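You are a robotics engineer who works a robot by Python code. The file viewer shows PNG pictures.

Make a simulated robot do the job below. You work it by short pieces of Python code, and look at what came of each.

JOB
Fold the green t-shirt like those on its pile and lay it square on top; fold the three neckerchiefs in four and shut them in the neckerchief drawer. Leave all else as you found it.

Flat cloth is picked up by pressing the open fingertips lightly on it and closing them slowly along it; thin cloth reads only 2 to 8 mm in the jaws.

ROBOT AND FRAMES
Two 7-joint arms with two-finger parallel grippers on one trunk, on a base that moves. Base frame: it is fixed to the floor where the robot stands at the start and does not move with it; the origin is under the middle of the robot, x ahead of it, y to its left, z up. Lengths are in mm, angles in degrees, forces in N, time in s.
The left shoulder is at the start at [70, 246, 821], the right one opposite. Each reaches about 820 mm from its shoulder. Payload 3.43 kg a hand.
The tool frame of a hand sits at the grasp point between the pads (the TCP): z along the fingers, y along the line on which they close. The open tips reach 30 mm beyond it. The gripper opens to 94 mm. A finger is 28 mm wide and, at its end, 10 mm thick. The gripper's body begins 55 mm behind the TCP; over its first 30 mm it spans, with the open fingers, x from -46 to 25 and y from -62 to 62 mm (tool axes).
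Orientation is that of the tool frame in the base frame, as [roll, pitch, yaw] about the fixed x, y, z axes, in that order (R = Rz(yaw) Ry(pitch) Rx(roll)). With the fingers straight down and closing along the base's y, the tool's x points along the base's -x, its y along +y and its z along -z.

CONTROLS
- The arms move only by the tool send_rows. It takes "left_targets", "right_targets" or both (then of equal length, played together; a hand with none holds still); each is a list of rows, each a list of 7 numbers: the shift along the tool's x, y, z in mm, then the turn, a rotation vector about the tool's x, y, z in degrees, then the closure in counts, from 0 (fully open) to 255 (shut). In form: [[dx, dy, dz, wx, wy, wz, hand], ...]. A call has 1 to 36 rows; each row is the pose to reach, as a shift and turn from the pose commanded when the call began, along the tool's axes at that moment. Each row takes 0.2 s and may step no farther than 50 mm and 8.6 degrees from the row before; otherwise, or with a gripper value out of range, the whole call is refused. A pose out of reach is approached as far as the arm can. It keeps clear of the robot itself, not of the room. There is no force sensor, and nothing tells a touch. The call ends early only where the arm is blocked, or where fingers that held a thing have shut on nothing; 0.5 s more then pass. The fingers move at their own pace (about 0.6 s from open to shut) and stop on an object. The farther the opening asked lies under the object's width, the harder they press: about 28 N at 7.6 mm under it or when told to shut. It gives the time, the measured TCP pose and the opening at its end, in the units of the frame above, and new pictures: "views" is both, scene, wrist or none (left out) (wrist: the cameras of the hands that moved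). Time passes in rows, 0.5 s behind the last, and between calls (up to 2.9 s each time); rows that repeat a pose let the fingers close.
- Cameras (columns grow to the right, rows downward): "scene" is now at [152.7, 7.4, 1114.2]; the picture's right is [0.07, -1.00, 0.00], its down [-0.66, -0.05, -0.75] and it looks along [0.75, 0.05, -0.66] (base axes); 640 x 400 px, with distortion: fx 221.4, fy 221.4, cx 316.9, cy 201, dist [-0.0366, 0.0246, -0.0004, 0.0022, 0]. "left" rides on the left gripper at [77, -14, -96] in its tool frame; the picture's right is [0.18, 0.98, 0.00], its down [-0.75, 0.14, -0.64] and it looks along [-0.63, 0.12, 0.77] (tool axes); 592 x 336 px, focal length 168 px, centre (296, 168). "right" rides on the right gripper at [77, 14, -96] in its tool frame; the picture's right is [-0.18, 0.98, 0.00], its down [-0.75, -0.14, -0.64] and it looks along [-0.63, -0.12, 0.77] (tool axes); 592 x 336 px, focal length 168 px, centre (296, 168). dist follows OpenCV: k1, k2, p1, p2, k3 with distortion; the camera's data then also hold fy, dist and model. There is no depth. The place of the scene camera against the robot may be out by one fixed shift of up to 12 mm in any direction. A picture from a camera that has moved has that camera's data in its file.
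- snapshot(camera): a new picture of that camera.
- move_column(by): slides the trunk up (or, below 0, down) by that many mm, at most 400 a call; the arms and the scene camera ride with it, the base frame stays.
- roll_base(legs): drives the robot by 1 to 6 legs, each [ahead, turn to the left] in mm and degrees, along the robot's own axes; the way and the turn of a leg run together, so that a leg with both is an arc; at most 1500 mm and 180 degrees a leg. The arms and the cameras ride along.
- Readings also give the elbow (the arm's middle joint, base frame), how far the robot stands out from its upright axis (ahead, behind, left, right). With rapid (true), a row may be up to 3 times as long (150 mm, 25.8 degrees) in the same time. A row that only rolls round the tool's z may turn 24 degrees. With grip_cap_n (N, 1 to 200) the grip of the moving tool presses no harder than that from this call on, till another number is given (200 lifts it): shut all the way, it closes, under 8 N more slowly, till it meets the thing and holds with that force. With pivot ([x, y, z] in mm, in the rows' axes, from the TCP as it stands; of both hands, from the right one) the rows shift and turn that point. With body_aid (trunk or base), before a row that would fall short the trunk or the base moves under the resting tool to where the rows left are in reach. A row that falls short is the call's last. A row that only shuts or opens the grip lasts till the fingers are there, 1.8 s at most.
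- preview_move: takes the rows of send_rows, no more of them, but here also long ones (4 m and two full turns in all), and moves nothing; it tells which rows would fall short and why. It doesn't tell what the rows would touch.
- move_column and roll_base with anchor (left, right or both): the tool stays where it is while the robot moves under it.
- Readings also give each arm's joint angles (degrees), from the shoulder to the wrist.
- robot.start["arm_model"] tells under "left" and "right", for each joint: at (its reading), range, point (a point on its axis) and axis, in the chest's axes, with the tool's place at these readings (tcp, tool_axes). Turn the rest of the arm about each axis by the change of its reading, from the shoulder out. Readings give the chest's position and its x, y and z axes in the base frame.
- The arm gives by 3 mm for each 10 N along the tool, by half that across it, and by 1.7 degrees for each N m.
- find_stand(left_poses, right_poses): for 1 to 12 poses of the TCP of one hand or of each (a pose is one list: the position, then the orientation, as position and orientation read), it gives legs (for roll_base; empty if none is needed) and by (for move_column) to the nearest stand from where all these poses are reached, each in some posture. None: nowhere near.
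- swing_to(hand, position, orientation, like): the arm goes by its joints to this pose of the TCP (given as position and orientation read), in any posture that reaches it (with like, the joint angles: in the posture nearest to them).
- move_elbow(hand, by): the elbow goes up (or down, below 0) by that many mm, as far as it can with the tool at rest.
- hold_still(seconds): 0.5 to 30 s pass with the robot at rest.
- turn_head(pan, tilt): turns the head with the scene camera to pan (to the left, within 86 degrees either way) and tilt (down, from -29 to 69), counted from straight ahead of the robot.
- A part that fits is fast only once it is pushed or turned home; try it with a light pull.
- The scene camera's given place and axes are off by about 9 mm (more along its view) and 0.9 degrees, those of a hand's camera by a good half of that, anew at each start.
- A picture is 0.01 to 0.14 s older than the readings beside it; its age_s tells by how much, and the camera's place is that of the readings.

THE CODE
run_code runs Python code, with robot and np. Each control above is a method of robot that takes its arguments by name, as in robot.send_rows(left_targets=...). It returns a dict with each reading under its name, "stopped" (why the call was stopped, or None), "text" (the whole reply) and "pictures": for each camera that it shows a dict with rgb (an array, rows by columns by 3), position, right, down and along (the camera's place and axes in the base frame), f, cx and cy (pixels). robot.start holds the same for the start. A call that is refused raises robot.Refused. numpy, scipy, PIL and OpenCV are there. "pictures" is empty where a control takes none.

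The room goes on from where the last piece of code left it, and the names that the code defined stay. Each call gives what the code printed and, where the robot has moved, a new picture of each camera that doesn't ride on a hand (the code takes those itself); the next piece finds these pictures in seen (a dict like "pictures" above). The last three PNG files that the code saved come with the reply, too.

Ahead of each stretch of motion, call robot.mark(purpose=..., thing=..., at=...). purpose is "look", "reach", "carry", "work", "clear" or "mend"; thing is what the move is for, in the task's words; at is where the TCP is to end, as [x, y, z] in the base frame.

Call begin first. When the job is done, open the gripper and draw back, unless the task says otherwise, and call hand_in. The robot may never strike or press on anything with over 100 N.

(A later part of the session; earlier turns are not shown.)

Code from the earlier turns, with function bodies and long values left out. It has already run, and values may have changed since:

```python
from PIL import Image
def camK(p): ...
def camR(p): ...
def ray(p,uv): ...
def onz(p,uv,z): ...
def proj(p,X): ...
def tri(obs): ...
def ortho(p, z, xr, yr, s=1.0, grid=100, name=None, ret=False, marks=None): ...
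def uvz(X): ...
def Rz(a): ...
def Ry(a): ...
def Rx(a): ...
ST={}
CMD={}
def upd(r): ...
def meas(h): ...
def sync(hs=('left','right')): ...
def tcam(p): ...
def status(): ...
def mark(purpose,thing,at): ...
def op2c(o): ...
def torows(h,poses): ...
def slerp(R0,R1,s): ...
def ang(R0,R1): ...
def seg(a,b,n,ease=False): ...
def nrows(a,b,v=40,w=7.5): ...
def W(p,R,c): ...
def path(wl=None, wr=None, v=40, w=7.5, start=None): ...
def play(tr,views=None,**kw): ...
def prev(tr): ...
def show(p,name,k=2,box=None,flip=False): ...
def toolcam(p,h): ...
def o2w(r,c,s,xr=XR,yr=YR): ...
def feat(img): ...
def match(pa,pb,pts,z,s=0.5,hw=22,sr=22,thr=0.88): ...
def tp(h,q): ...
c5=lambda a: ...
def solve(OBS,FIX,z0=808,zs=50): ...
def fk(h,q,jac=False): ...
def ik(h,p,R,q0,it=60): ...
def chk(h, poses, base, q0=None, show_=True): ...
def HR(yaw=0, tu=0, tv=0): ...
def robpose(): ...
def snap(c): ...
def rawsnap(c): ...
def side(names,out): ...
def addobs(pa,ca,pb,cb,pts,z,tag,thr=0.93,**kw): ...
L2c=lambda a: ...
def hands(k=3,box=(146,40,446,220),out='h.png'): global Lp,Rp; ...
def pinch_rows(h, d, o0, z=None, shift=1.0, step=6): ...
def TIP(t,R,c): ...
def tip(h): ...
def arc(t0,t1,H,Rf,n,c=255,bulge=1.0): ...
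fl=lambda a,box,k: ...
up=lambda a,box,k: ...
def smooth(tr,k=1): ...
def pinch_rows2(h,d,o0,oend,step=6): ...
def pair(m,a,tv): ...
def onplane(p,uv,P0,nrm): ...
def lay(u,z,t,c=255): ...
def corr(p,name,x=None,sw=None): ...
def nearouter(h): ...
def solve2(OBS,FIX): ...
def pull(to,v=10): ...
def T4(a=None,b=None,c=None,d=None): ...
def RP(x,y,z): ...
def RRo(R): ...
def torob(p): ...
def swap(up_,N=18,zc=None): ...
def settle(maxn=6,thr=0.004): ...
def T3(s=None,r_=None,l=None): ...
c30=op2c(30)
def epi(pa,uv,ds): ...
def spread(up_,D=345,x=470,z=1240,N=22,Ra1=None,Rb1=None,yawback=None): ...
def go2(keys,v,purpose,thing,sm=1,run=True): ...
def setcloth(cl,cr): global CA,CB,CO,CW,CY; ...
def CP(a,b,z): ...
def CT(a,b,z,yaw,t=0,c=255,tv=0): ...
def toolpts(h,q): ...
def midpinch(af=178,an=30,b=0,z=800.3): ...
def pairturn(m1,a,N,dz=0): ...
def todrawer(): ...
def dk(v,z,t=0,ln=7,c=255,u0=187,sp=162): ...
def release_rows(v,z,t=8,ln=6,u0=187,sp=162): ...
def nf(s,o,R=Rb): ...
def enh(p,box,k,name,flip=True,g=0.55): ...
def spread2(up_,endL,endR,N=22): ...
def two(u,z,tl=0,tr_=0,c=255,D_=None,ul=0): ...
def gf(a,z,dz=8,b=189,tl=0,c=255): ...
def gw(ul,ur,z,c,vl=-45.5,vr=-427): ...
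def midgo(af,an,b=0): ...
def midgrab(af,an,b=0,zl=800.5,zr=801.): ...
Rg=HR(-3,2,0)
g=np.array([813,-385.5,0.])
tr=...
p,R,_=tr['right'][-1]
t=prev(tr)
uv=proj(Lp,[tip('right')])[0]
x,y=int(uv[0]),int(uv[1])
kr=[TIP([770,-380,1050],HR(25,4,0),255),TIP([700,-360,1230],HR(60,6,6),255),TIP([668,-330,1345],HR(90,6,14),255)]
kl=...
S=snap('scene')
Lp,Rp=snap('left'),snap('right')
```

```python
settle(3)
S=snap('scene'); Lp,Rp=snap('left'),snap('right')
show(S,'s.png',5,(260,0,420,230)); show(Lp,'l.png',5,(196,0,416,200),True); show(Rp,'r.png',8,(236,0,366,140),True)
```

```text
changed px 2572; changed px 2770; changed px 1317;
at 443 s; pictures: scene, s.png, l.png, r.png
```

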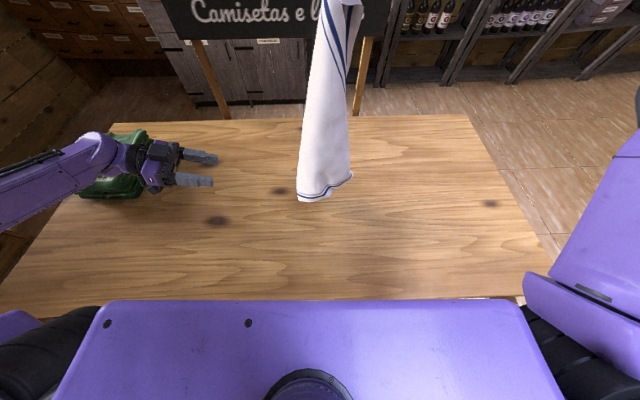

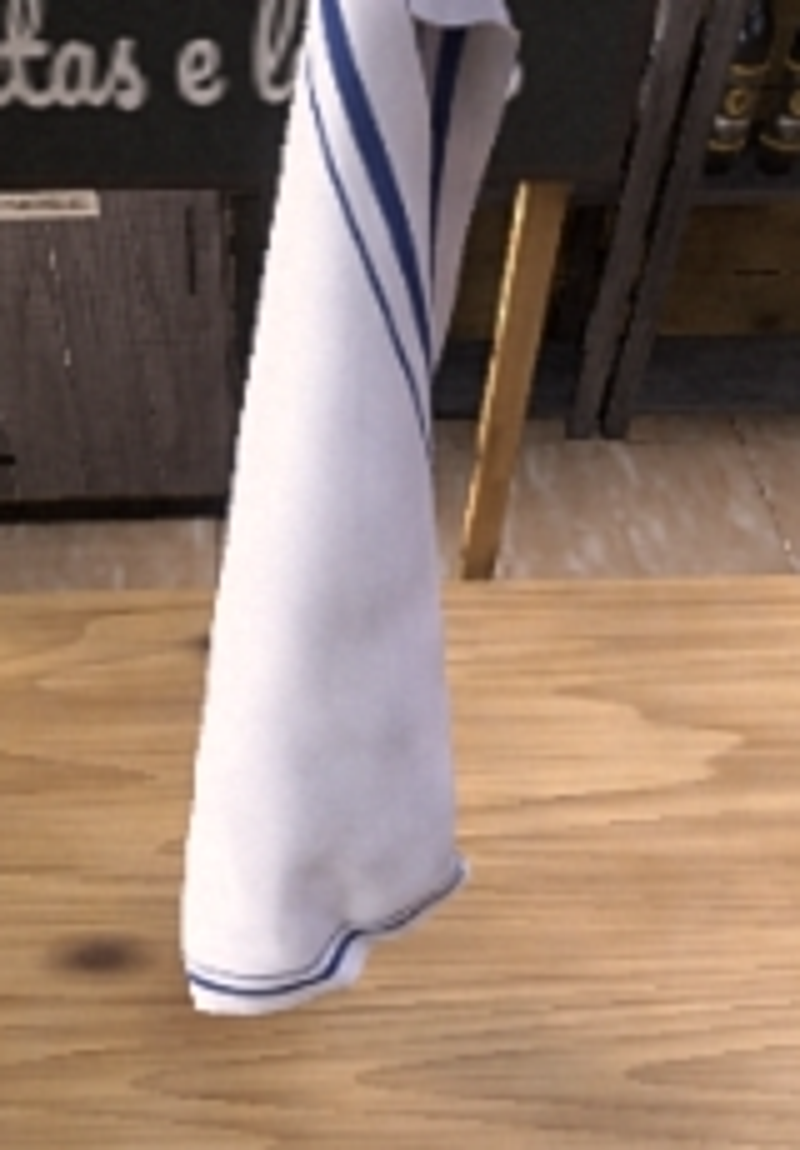

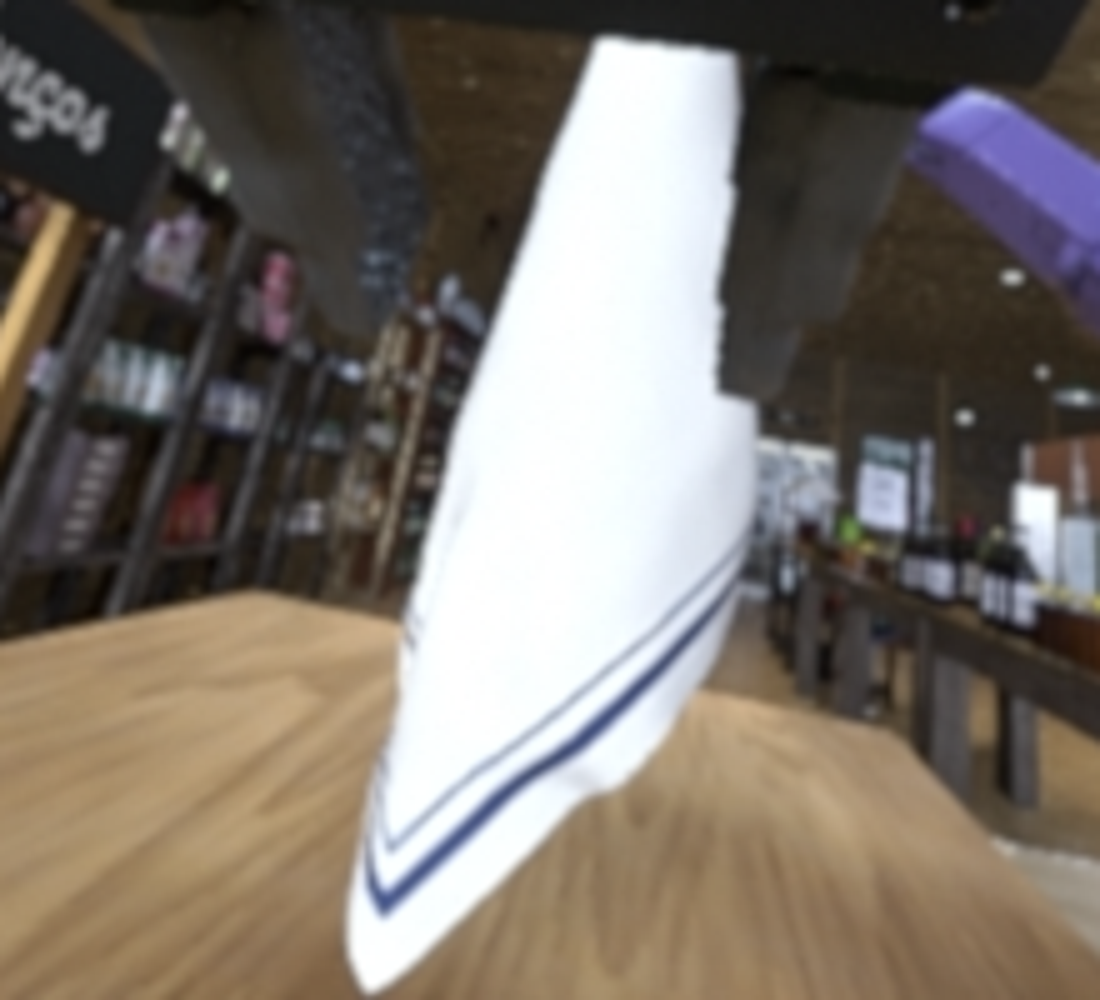

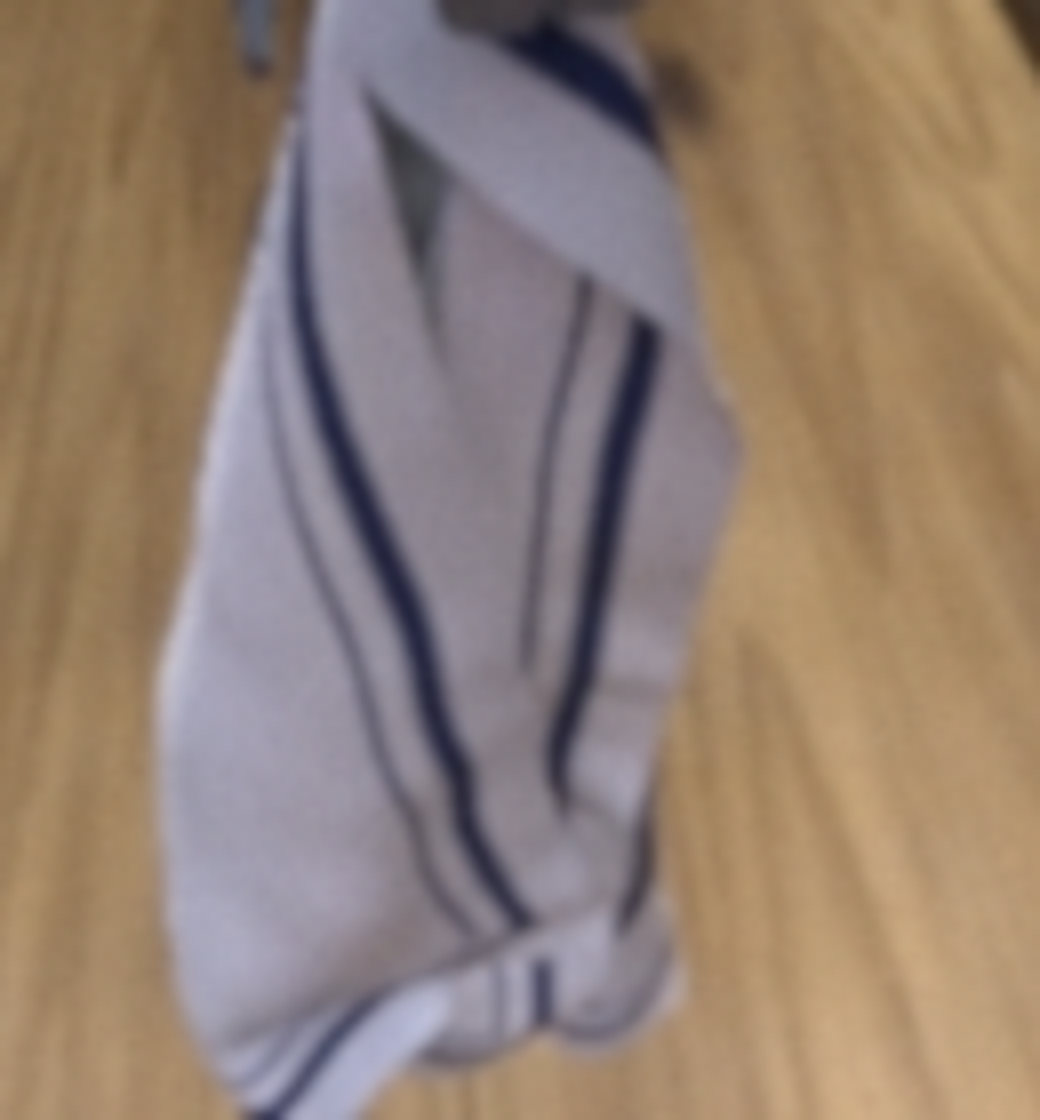

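```python
print(epi(Lp,fl((372,995),(196,0,416,200),5),np.array([340,370,400,430])).round())
p0=CMD['right']; p1=TIP([670,-300,1335],HR(160,8,12),255); p2=TIP([672,-275,1322],HR(230,8,10),255)
tr=smooth(path(None,[p1,p2],v=[-13,-13]),2); t=prev(tr); print(t)
if 'every row' in t:
    mark('work','white neckerchief: turn a side corner to the left hand',p2[0]); play(tr); status(); settle(3)
    S=snap('scene'); Lp,Rp=snap('left'),snap('right')
    show(S,'s.png',5,(240,0,400,230)); show(Lp,'l.png',5,(196,0,416,200),True); show(Rp,'r.png',7,(226,0,376,150),True)
```

```text
[[ 689. -199.  839.]
 [ 694. -226.  826.]
 [ 699. -253.  814.]
 [ 705. -280.  801.]]
every row is in reach
left pos [ 650.48  -16.22 1019.3 ] cmd [ 650.    -16.47 1019.27] z-axis [0.0, -0.95, -0.31] y-axis [1.0, 0.01, -0.0] open 56.3 elbow [ 341.52  271.32 1159.  ] q [121.7, 87.1, 44.5, 109.0, 3.9, -73.8, -75.6]
right pos [ 667.69 -279.85 1351.  ] cmd [ 667.89 -280.21 1351.26] z-axis [0.14, 0.17, -0.98] y-axis [0.77, -0.63, -0.0] open 1.3 elbow [ 488.78 -538.57 1340.  ] q [127.5, 10.0, 104.4, 60.9, -8.3, -144.1, -113.2]
t 449.6 robot [ 203.75 -255.43] -2.7 chest z 1157.7 out [530.0, 270.0, 600.0, 340.0] stopped None
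changed px 1513; changed px 324; changed px 90;
at 454 s; pictures: scene, s.png, l.png, r.png
```

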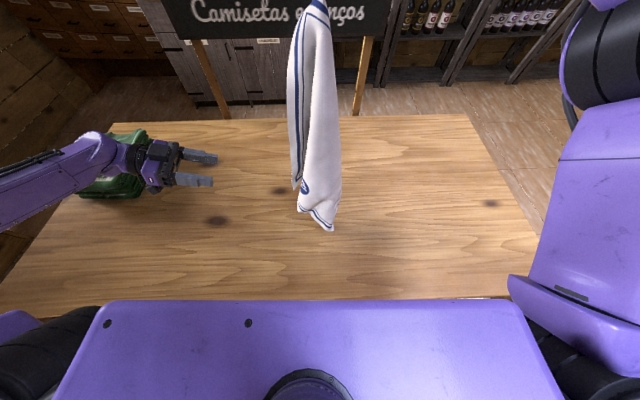

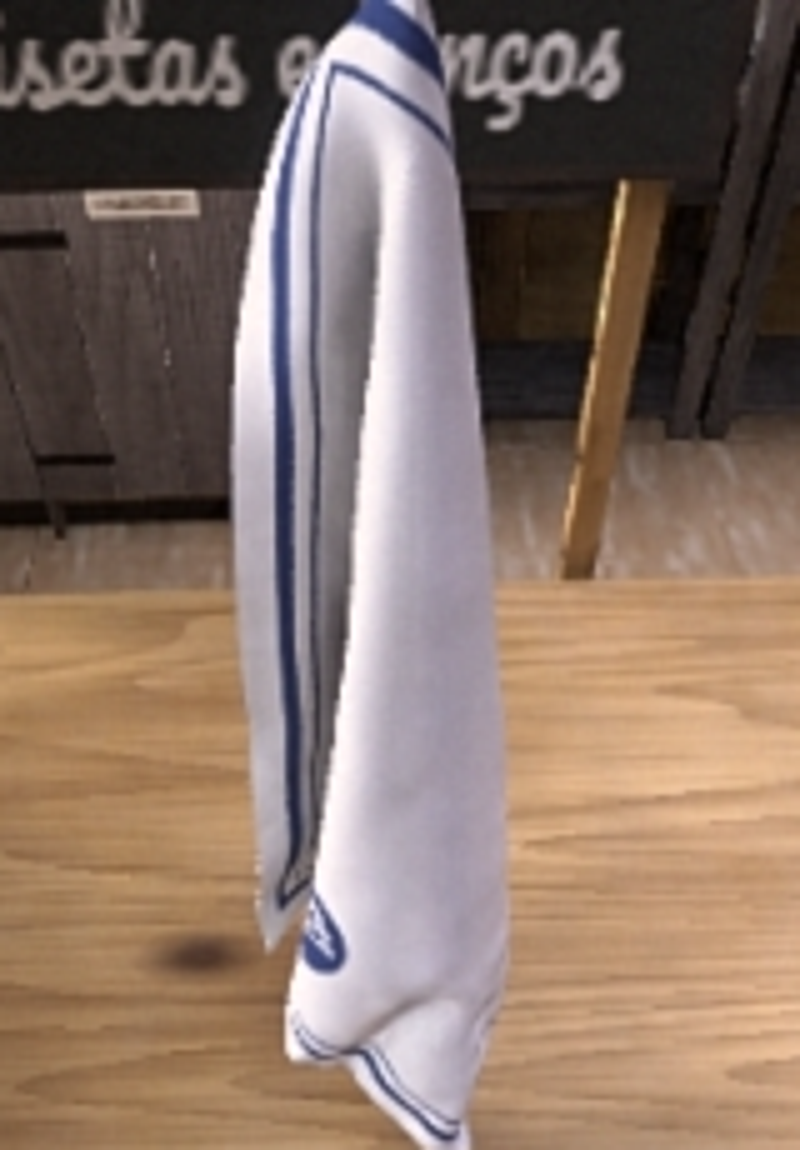

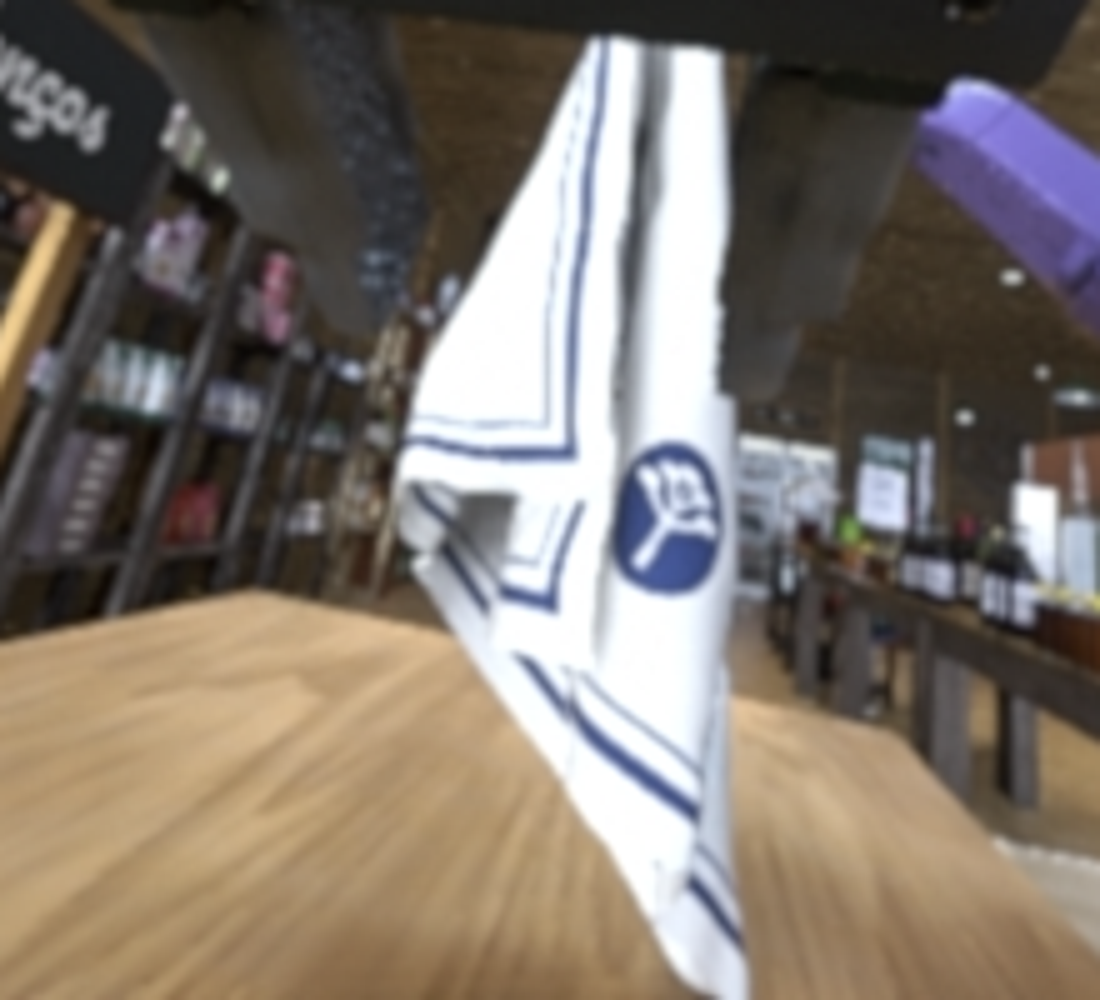

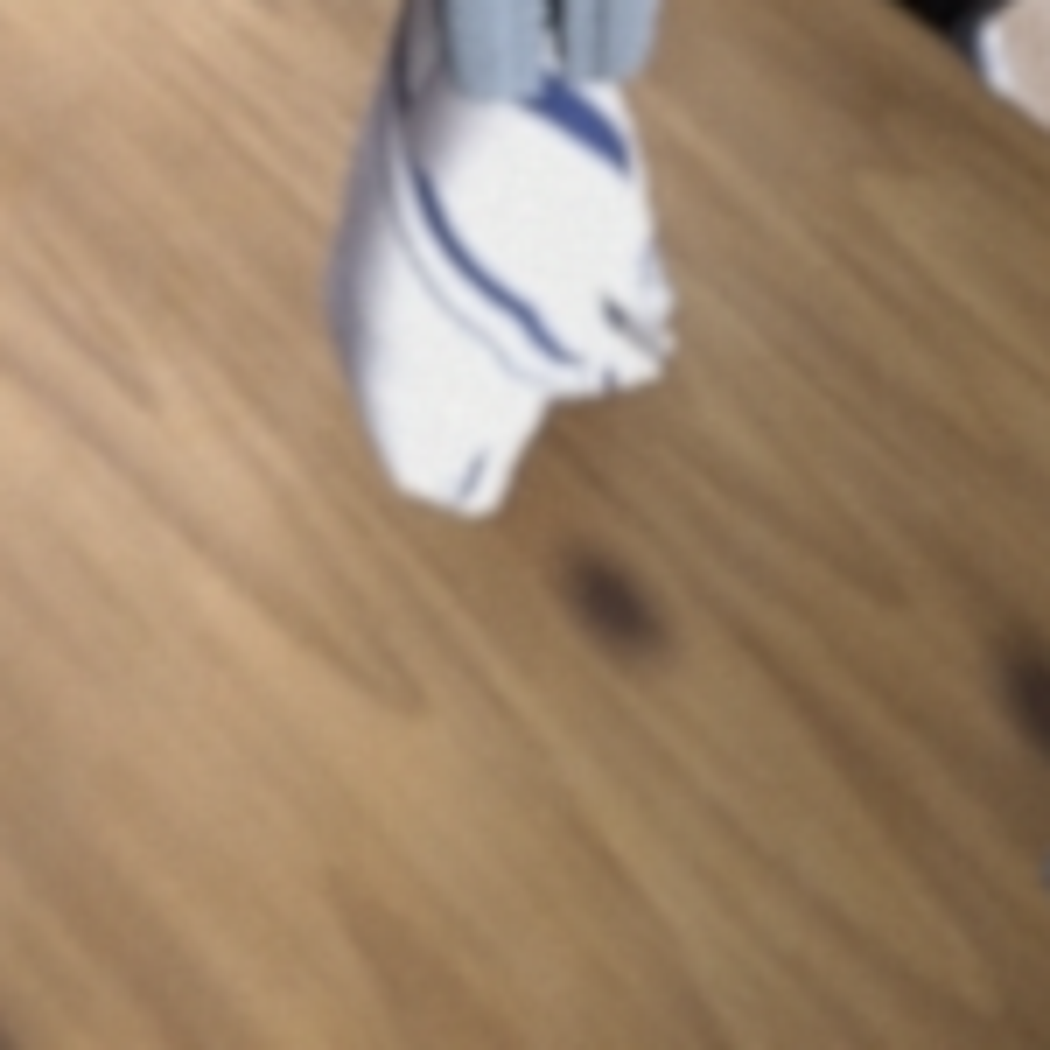

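```python
S=snap('scene'); Lp=snap('left'); bs=(280,160,325,215); bl=(276,45,346,135)
show(S,'s.png',18,bs); a=Lp['rgb'][bl[1]:bl[3],bl[0]:bl[2]].astype(float)/255
Image.fromarray((a**2.5*255).astype(np.uint8)).resize((70*12,90*12),Image.BICUBIC).rotate(180).save('l.png')
```

```text
at 454 s; pictures: s.png, l.png
```

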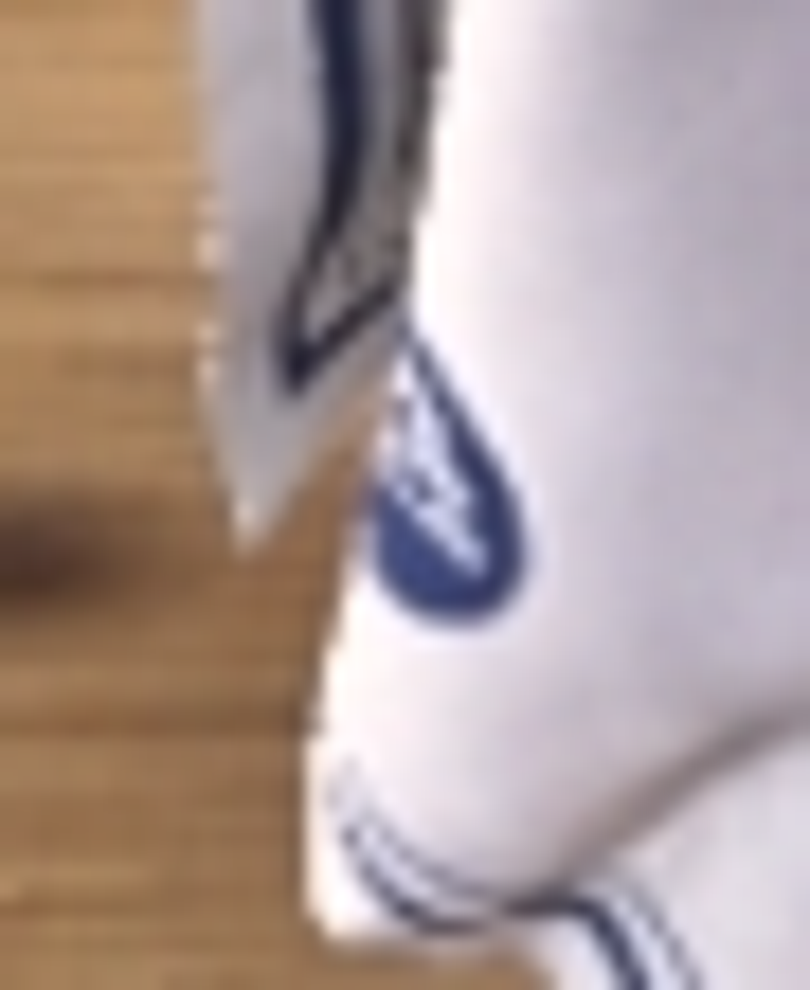

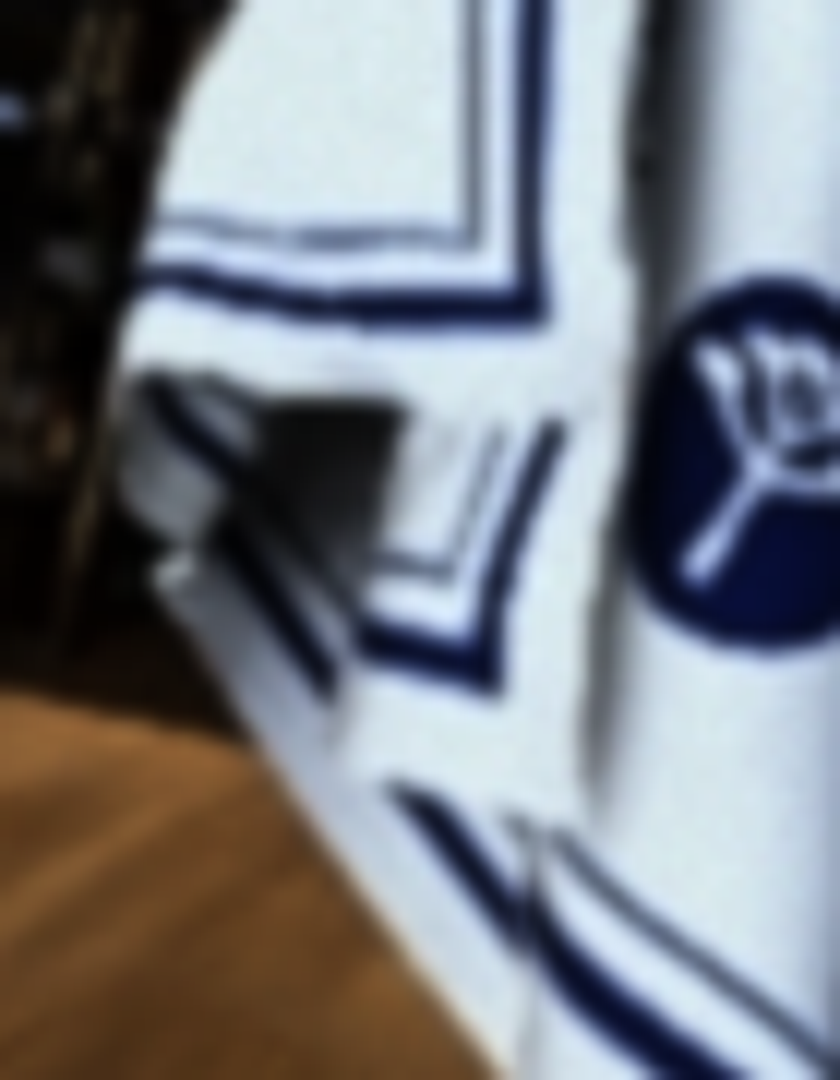

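```python
for n,a,b in [('stripe',(290,392),(502,695)),('tip',(243,555),(590,830)),('stripe end',(398,295),(358,640))]:
    print(n,tri([(S,up(a,bs,18)),(Lp,fl(b,bl,12))]))
for n,b in [('A stripe',(548,325)),('A tip',(605,400)),('A far',(120,360)),('logo',(630,480))]:
    print(n,epi(Lp,fl(b,bl,12),np.array([280,300,320,340,360])).round().tolist())
print(tip('right'),Lp['position'])
```

```text
stripe (array([ 658.23, -230.26,  937.54]), [array([0. , 0.3]), array([0.3, 0.3])])
tip (array([ 640.75, -222.08,  923.55]), [array([ 0. , -0.3]), array([-0.4, -0.4])])
stripe end (array([ 680.47, -246.25,  936.67]), [array([-0.1, -1.1]), array([-1. , -1.3])])
A stripe [[655.0, -175.0, 987.0], [657.0, -195.0, 988.0], [659.0, -214.0, 988.0], [661.0, -234.0, 989.0], [663.0, -254.0, 989.0]]
A tip [[646.0, -175.0, 980.0], [647.0, -195.0, 980.0], [649.0, -215.0, 980.0], [650.0, -235.0, 980.0], [651.0, -255.0, 980.0]]
A far [[707.0, -165.0, 973.0], [713.0, -184.0, 973.0], [718.0, -203.0, 973.0], [724.0, -222.0, 972.0], [730.0, -241.0, 972.0]]
logo [[641.0, -176.0, 971.0], [642.0, -196.0, 970.0], [643.0, -215.0, 970.0], [644.0, -235.0, 969.0], [645.0, -255.0, 968.0]]
[ 672. -275. 1322.] [627.95 103.98 979.69]
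at 454 s; pictures: none, as the robot has not moved
```

```python
kr=[TIP([676,-272,1323],HR(212,8,10),255),TIP([680,-270,1324],HR(195,8,10),255)]
kl=[TIP([655,-90,975],Rz(8)@HR(-90,0,-71),op2c(50)),TIP([668,-135,942],Rz(16)@HR(-90,0,-70),op2c(44))]
go2(list(zip(kl,kr)),[-5,-5],'reach','side corner of the white neckerchief',1)
settle(2)
S=snap('scene'); Lp,Rp=snap('left'),snap('right')
def dark(p,b,k,name,g=2.0,flip=True):
    a=p['rgb'][b[1]:b[3],b[0]:b[2]].astype(float)/255; im=Image.fromarray((a**g*255).astype(np.uint8)).resize((a.shape[1]*k,a.shape[0]*k),Image.BICUBIC); (im.rotate(180) if flip else im).save(name)
bs=(255,140,335,215); bl=(236,50,376,190); show(S,'s.png',13,bs); dark(Lp,bl,8,'l.png')
```

```text
10 every row is in reach
left pos [ 660.25 -108.36  951.9 ] cmd [ 660.23 -107.9   952.26] z-axis [0.26, -0.9, -0.34] y-axis [0.96, 0.28, 0.0] open 44.3 elbow [ 382.42  260.08 1165.  ] q [110.0, 77.8, 43.2, 120.7, 3.3, -30.2, -99.8]
right pos [ 676.34 -275.   1353.7 ] cmd [ 675.89 -275.21 1353.26] z-axis [0.14, 0.17, -0.98] y-axis [0.28, -0.95, -0.13] open 1.3 elbow [ 470.84 -529.68 1361.  ] q [134.2, 8.4, 92.0, 56.6, -5.1, -135.1, -89.8]
t 456.8 robot [ 203.75 -255.43] -2.7 chest z 1157.7 out [560.0, 270.0, 600.0, 330.0] stopped None
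changed px 2;
at 458 s; pictures: scene, s.png, l.png
```

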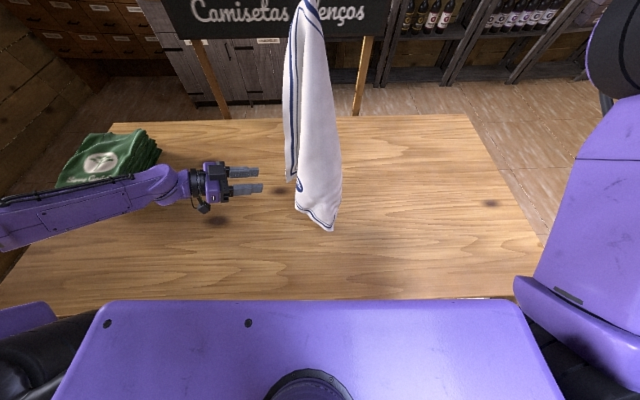

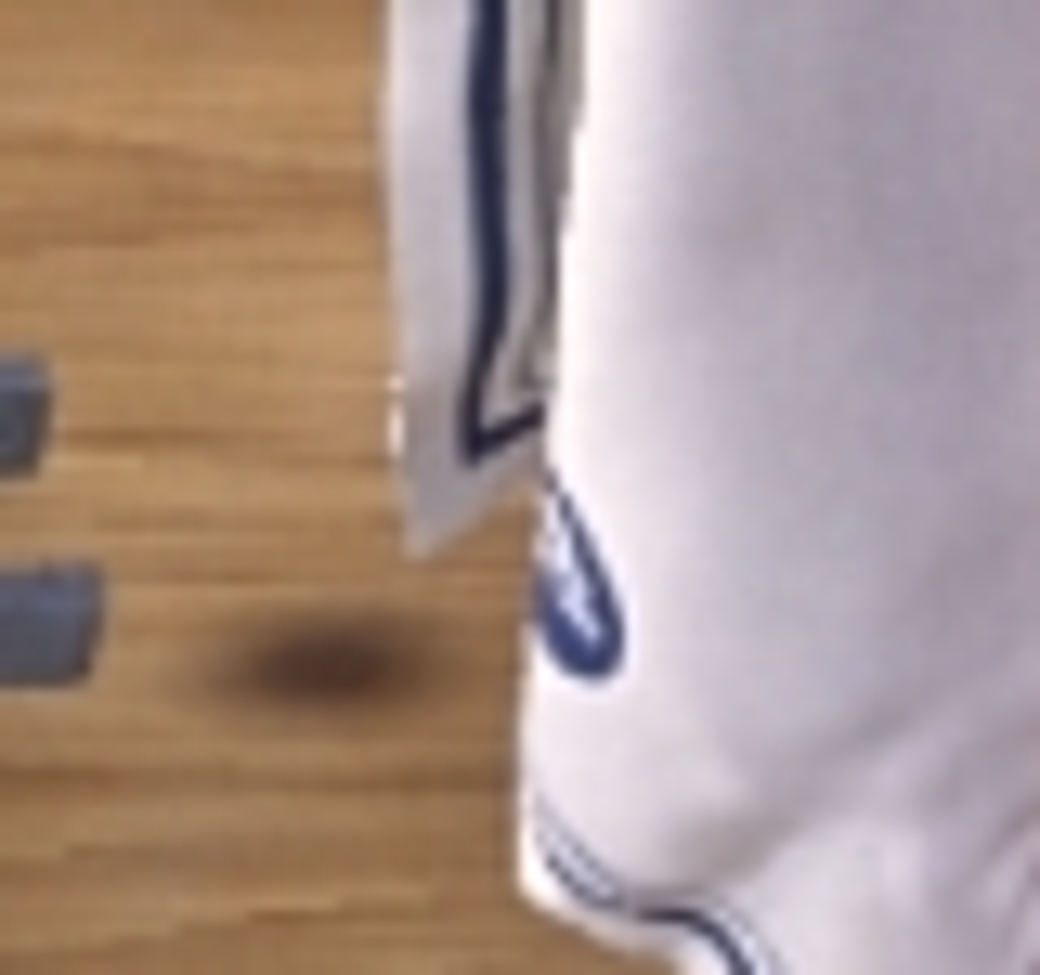

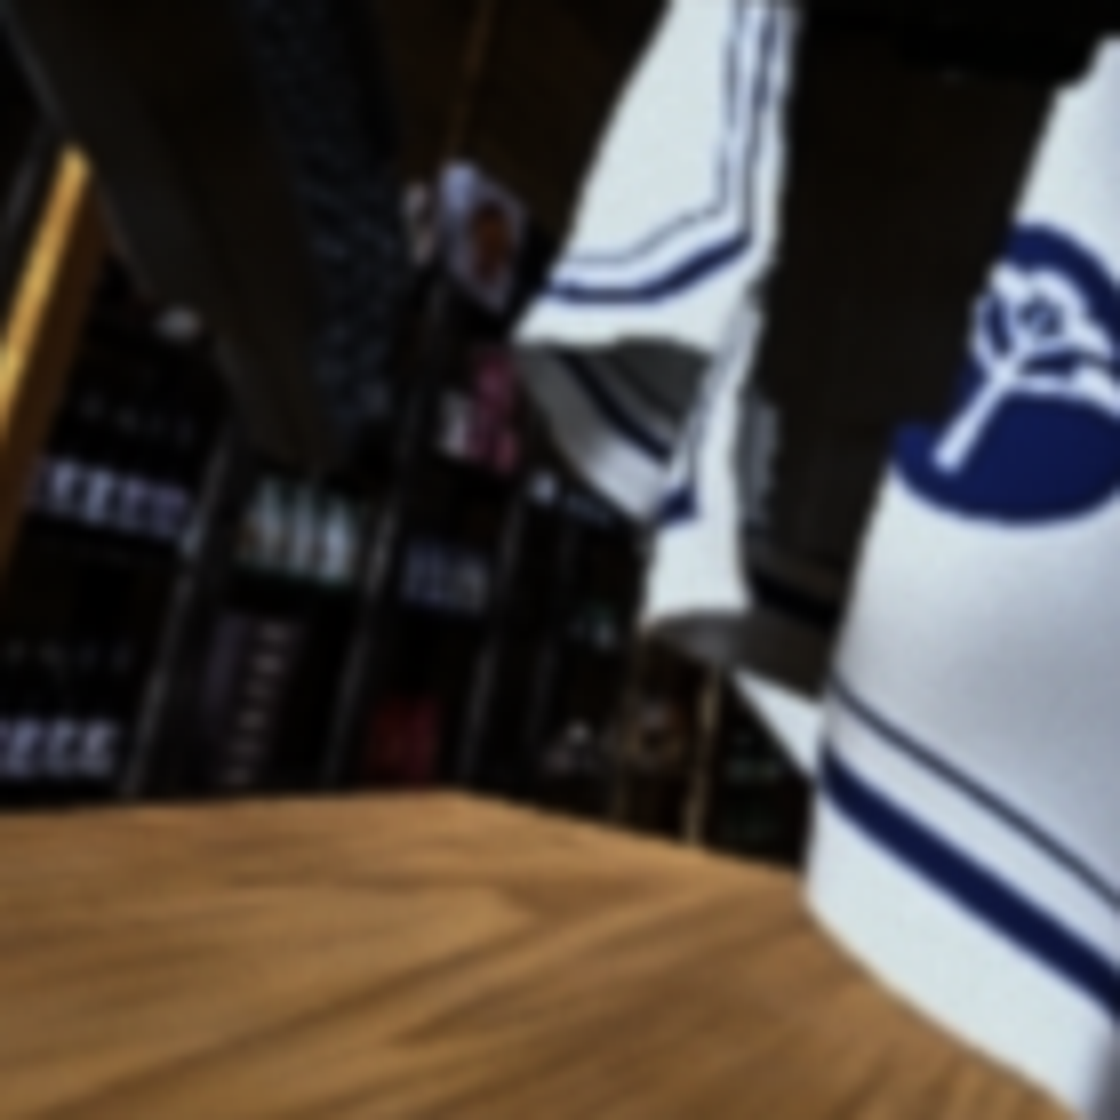

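```python
P_={}
for n,a,b in [('stripe',(470,465),(695,520)),('tip',(412,555),(748,610)),('stripe end',(545,415),(660,515))]:
    X,e=tri([(S,up(a,bs,13)),(Lp,fl(b,bl,8))]); P_[n]=X; print(n,X,e)
for n,b in [('A stripe',(750,245)),('A tip',(765,290)),('lobe sil',(830,700))]:
    print(n,epi(Lp,fl(b,bl,8),np.array([190,210,230,250,270])).round().tolist())
```

```text
stripe [ 679.21 -216.73  938.67] [array([-0. , -0.1]), array([-0.1, -0.1])]
tip [ 665.01 -203.65  925.73] [array([0.1, 0.2]), array([0.4, 0.4])]
stripe end [ 690.89 -232.4   940.1 ] [array([-0.1, -0.2]), array([-0.3, -0.3])]
A stripe [[662.0, -170.0, 972.0], [668.0, -188.0, 978.0], [674.0, -206.0, 984.0], [680.0, -224.0, 990.0], [685.0, -242.0, 996.0]]
A tip [[659.0, -172.0, 967.0], [665.0, -190.0, 972.0], [671.0, -209.0, 977.0], [676.0, -227.0, 983.0], [682.0, -246.0, 988.0]]
lobe sil [[646.0, -183.0, 915.0], [650.0, -202.0, 915.0], [654.0, -222.0, 915.0], [659.0, -241.0, 915.0], [663.0, -261.0, 915.0]]
at 458 s; pictures: none, as the robot has not moved
```

```python
Rb=Rz(28)@HR(-90,0,-72); gB=np.array([681,-219.5,938.]); hd=Rb[:,2]*[1,1,0]; hd/=np.linalg.norm(hd)
tr=smooth(path([TIP(gB-48*hd-3*Rb[:,1],Rb,op2c(34)),TIP(gB-2*Rb[:,1],Rb,op2c(32))],None,v=[18,12]),1); print(len(tr['left']),prev(tr))
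mark('reach','side corner of the white neckerchief',tr['left'][-1][0]); play(tr)
S=snap('scene'); Lp=snap('left'); show(S,'s.png',13,bs); dark(Lp,bl,8,'l.png',1.3)
```

```text
8 every row is in reach
at 460 s; pictures: scene, s.png, l.png
```

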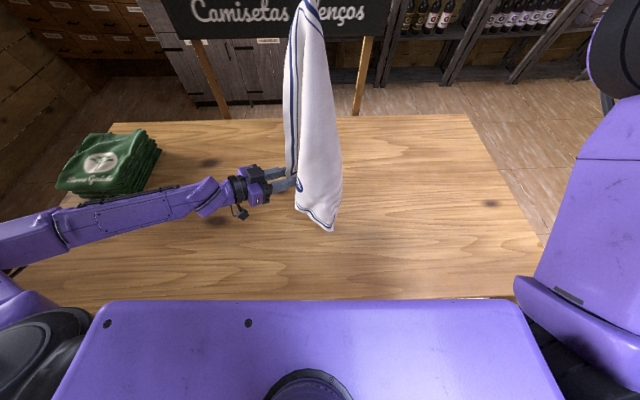

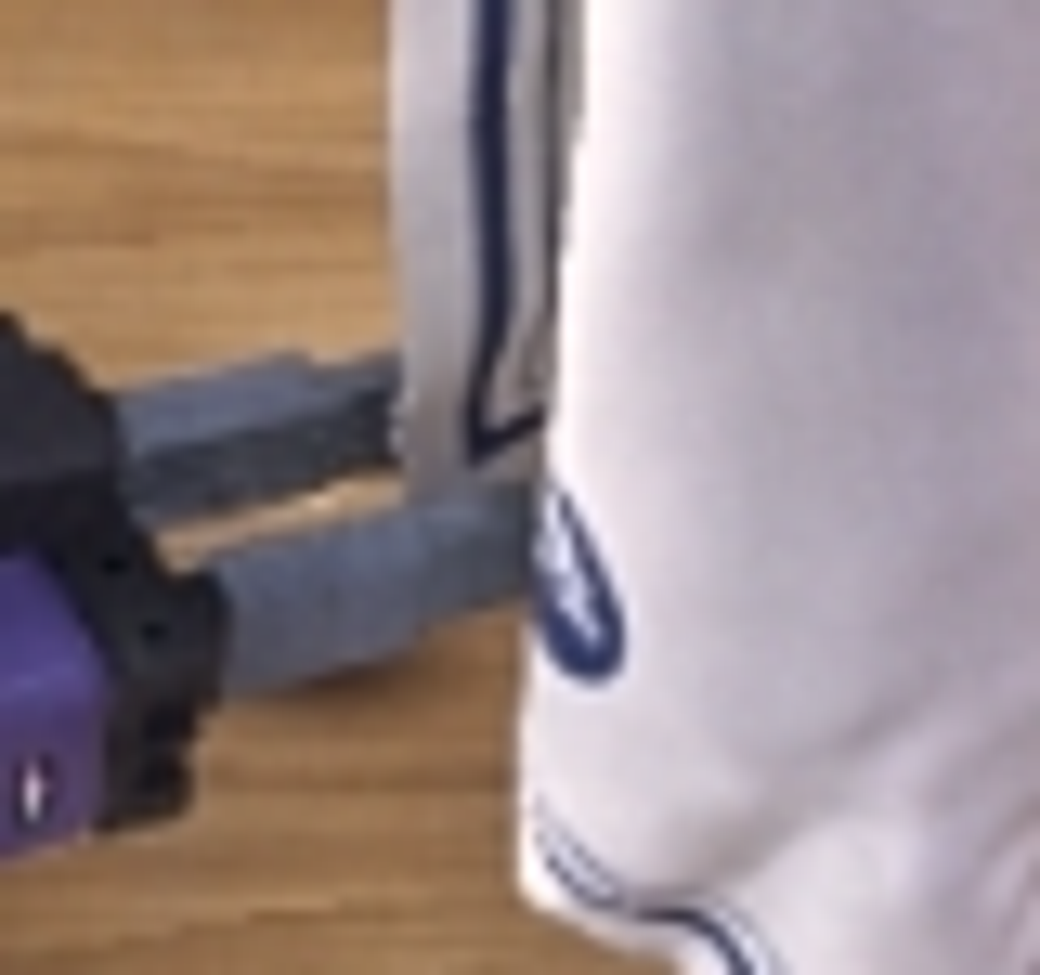

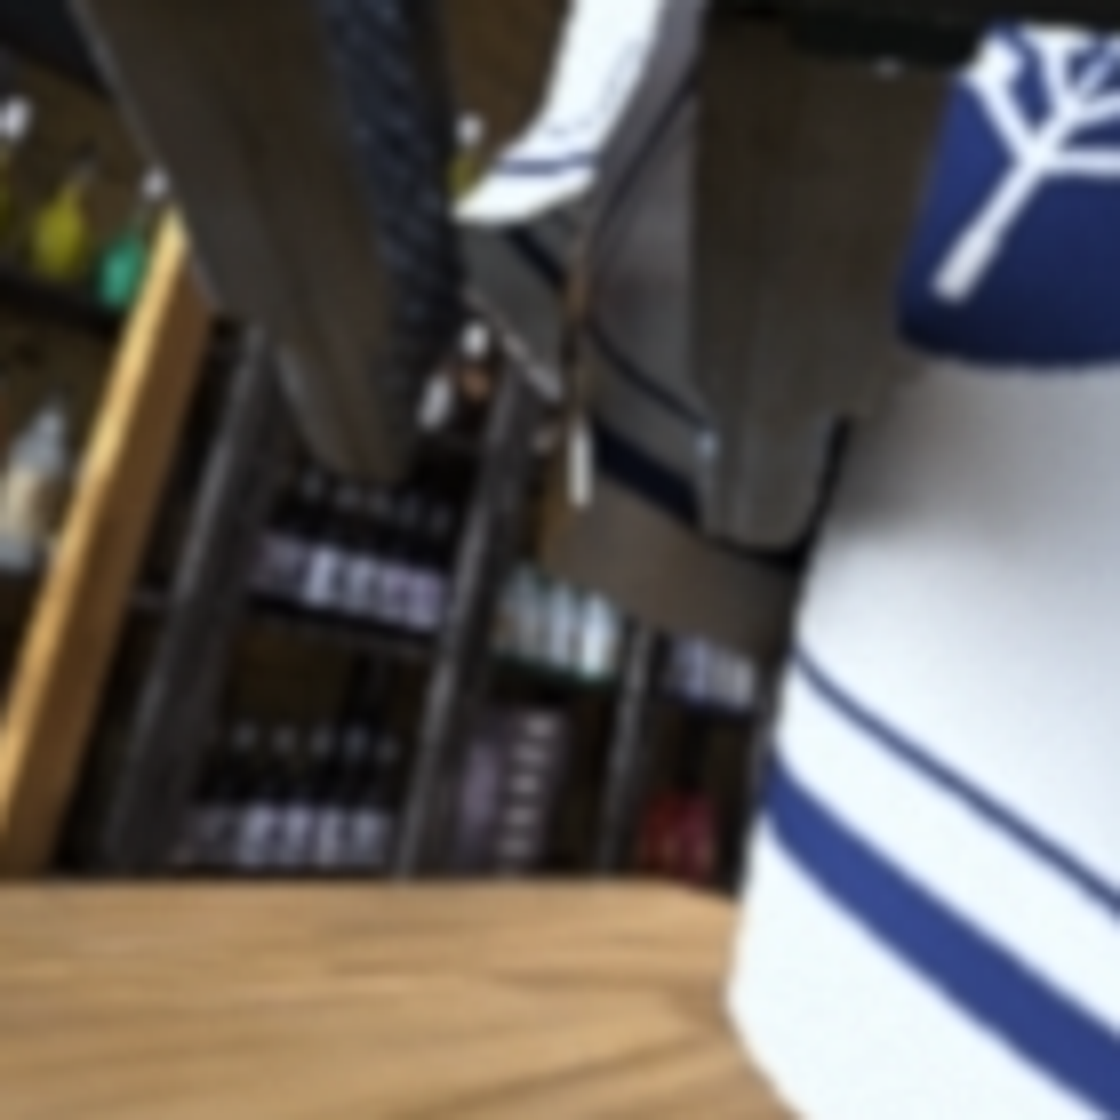

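```python
p,R,_=CMD['left']
mark('reach','side corner of the white neckerchief',p); play({'left':[(p,R,op2c(14)),(p,R,255.),(p,R,255.),(p,R,255.)]}); status()
if ST['left_opening']>0.8:
    YL,YR,D=-90,170,368
    tr=spread2('right',*two(640,1245),N=20); t=prev(tr); print(t)
    if 'every row' in t:
        mark('work','white neckerchief: spread it',tr['left'][-1][0]); play(tr); status(); settle(2)
        S=snap('scene'); show(S,'s.png',3,(120,0,480,300)); hands(3)
```

```text
left pos [ 665.88 -195.97  947.  ] cmd [ 665.84 -195.25  947.27] z-axis [0.45, -0.84, -0.31] y-axis [0.88, 0.47, -0.0] open 1.8 elbow [ 419.35  239.66 1108.  ] q [69.1, 69.2, 83.3, 127.4, 19.6, 3.9, -133.2]
right pos [ 676.05 -275.42 1353.2 ] cmd [ 675.89 -275.21 1353.26] z-axis [0.14, 0.17, -0.98] y-axis [0.28, -0.95, -0.13] open 1.3 elbow [ 470.44 -530.6  1361.  ] q [134.2, 8.6, 92.0, 56.9, -5.2, -135.0, -89.8]
t 461.7 robot [ 203.75 -255.43] -2.7 chest z 1157.7 out [560.0, 270.0, 570.0, 330.0] stopped None
every row is in reach
left pos [ 640.2   -41.63 1275.4 ] cmd [ 640.  -41. 1275.] z-axis [0.0, -0.0, -1.0] y-axis [1.0, 0.0, 0.0] open 1.8 elbow [ 392.15  162.07 1366.  ] q [159.3, 43.2, 52.4, 94.5, 3.6, -130.4, 0.4]
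right pos [ 639.97 -408.79 1274.7 ] cmd [ 640. -409. 1275.] z-axis [-0.0, -0.0, -1.0] y-axis [-0.17, -0.99, 0.0] open 1.3 elbow [ 429.13 -645.67 1355.  ] q [140.4, 32.5, 75.5, 87.1, 1.3, -134.2, -68.0]
t 466.8 robot [ 203.75 -255.43] -2.7 chest z 1159.5 out [540.0, 270.0, 510.0, 450.0] stopped None
changed px 43; changed px 4;
at 470 s; pictures: scene, s.png, h.png
```

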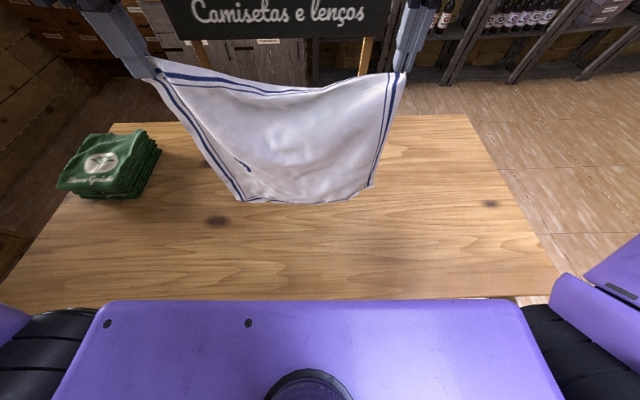

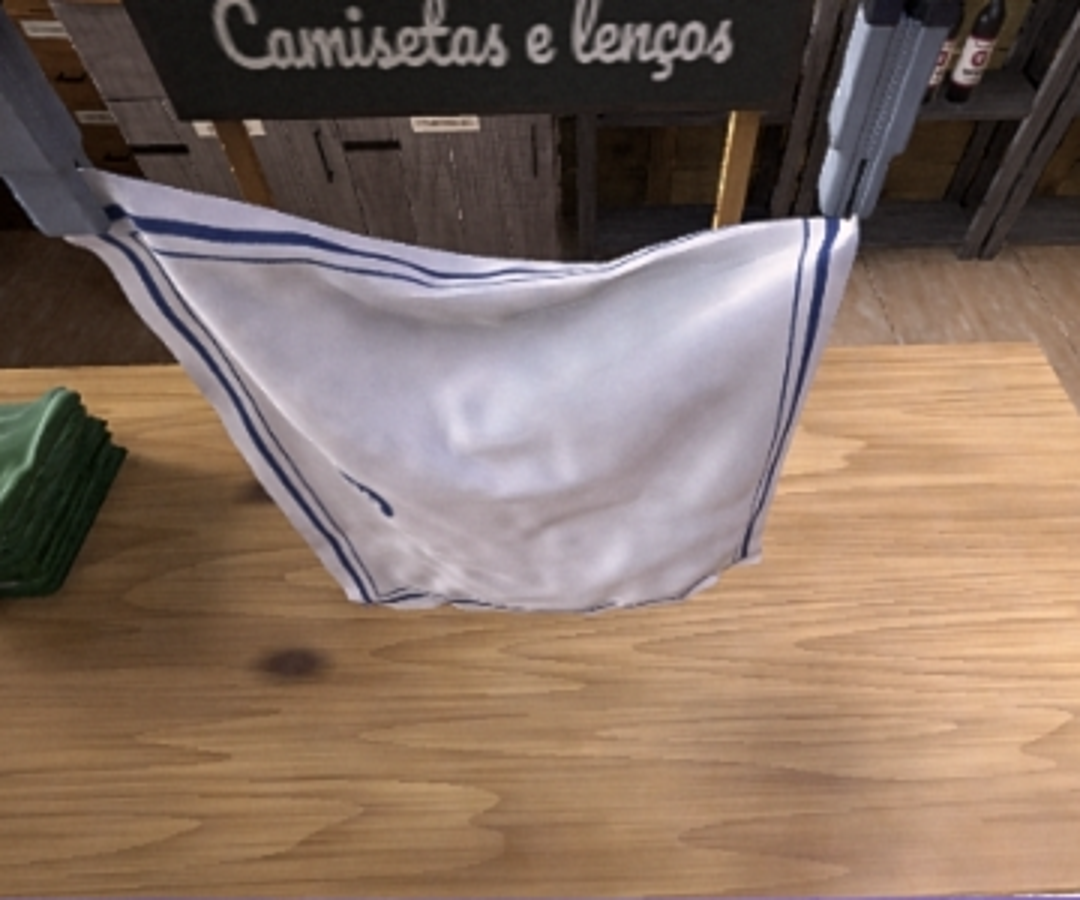

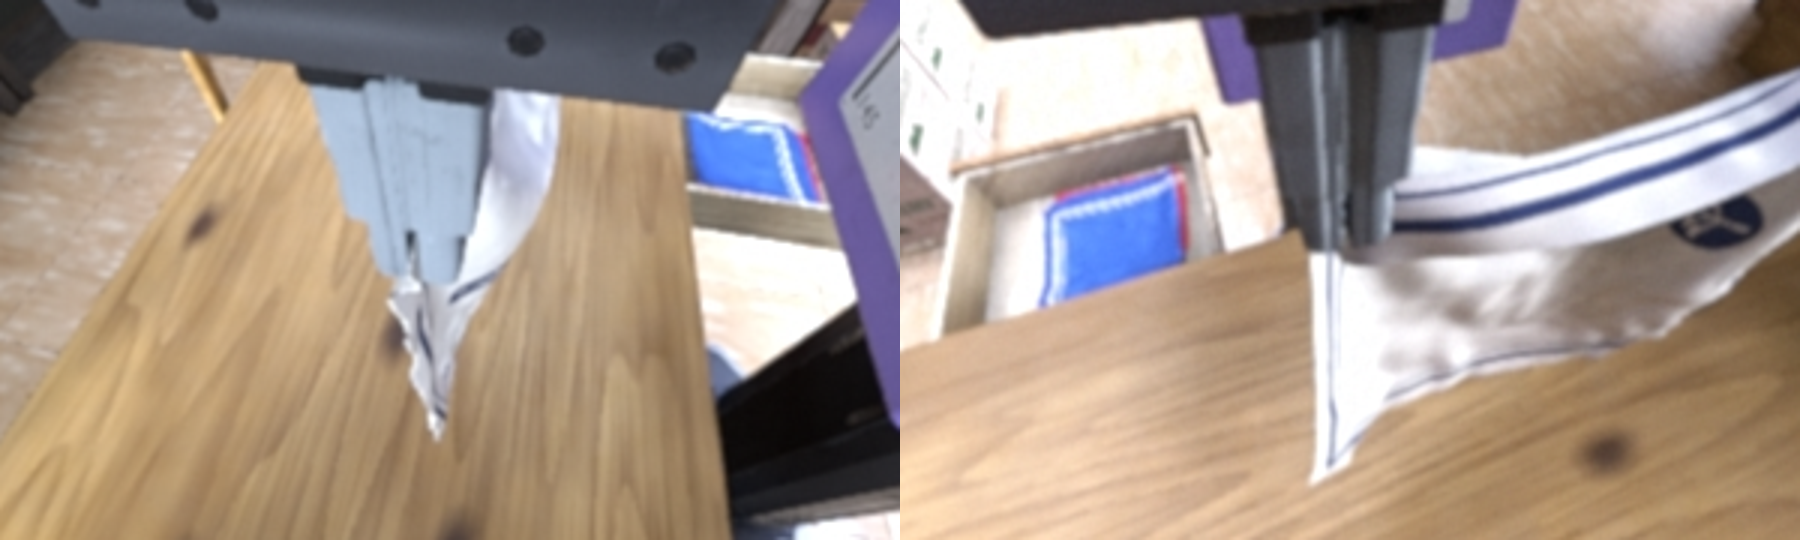

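```python
bh=(146,40,446,220); bs=(120,0,480,300)
cL,e=tri([(S,up((346,600),bs,3)),(Lp,fl((437,438),bh,3))]); print(cL,e,np.linalg.norm(cL-tip('left')))
cR,e=tri([(S,up((762,561),bs,3)),(Rp,fl((412,484),bh,3))]); print(cR,e,np.linalg.norm(cR-tip('right')),np.linalg.norm(cL-cR))
dark(Rp,(226,70,346,170),9,'r.png',1.5); dark(S,(330,30,440,120),9,'s.png',1.3,False)
```

```text
[646.2  -53.98 884.03] [array([ 0.7, -0.8]), array([-0.7, -1.1])] 361.26000061312817
[ 655.56 -445.2   905.18] [array([-0.8, -0.2]), array([1. , 0.1])] 342.0943448105432 391.91154442115476
at 470 s; pictures: r.png, s.png
```

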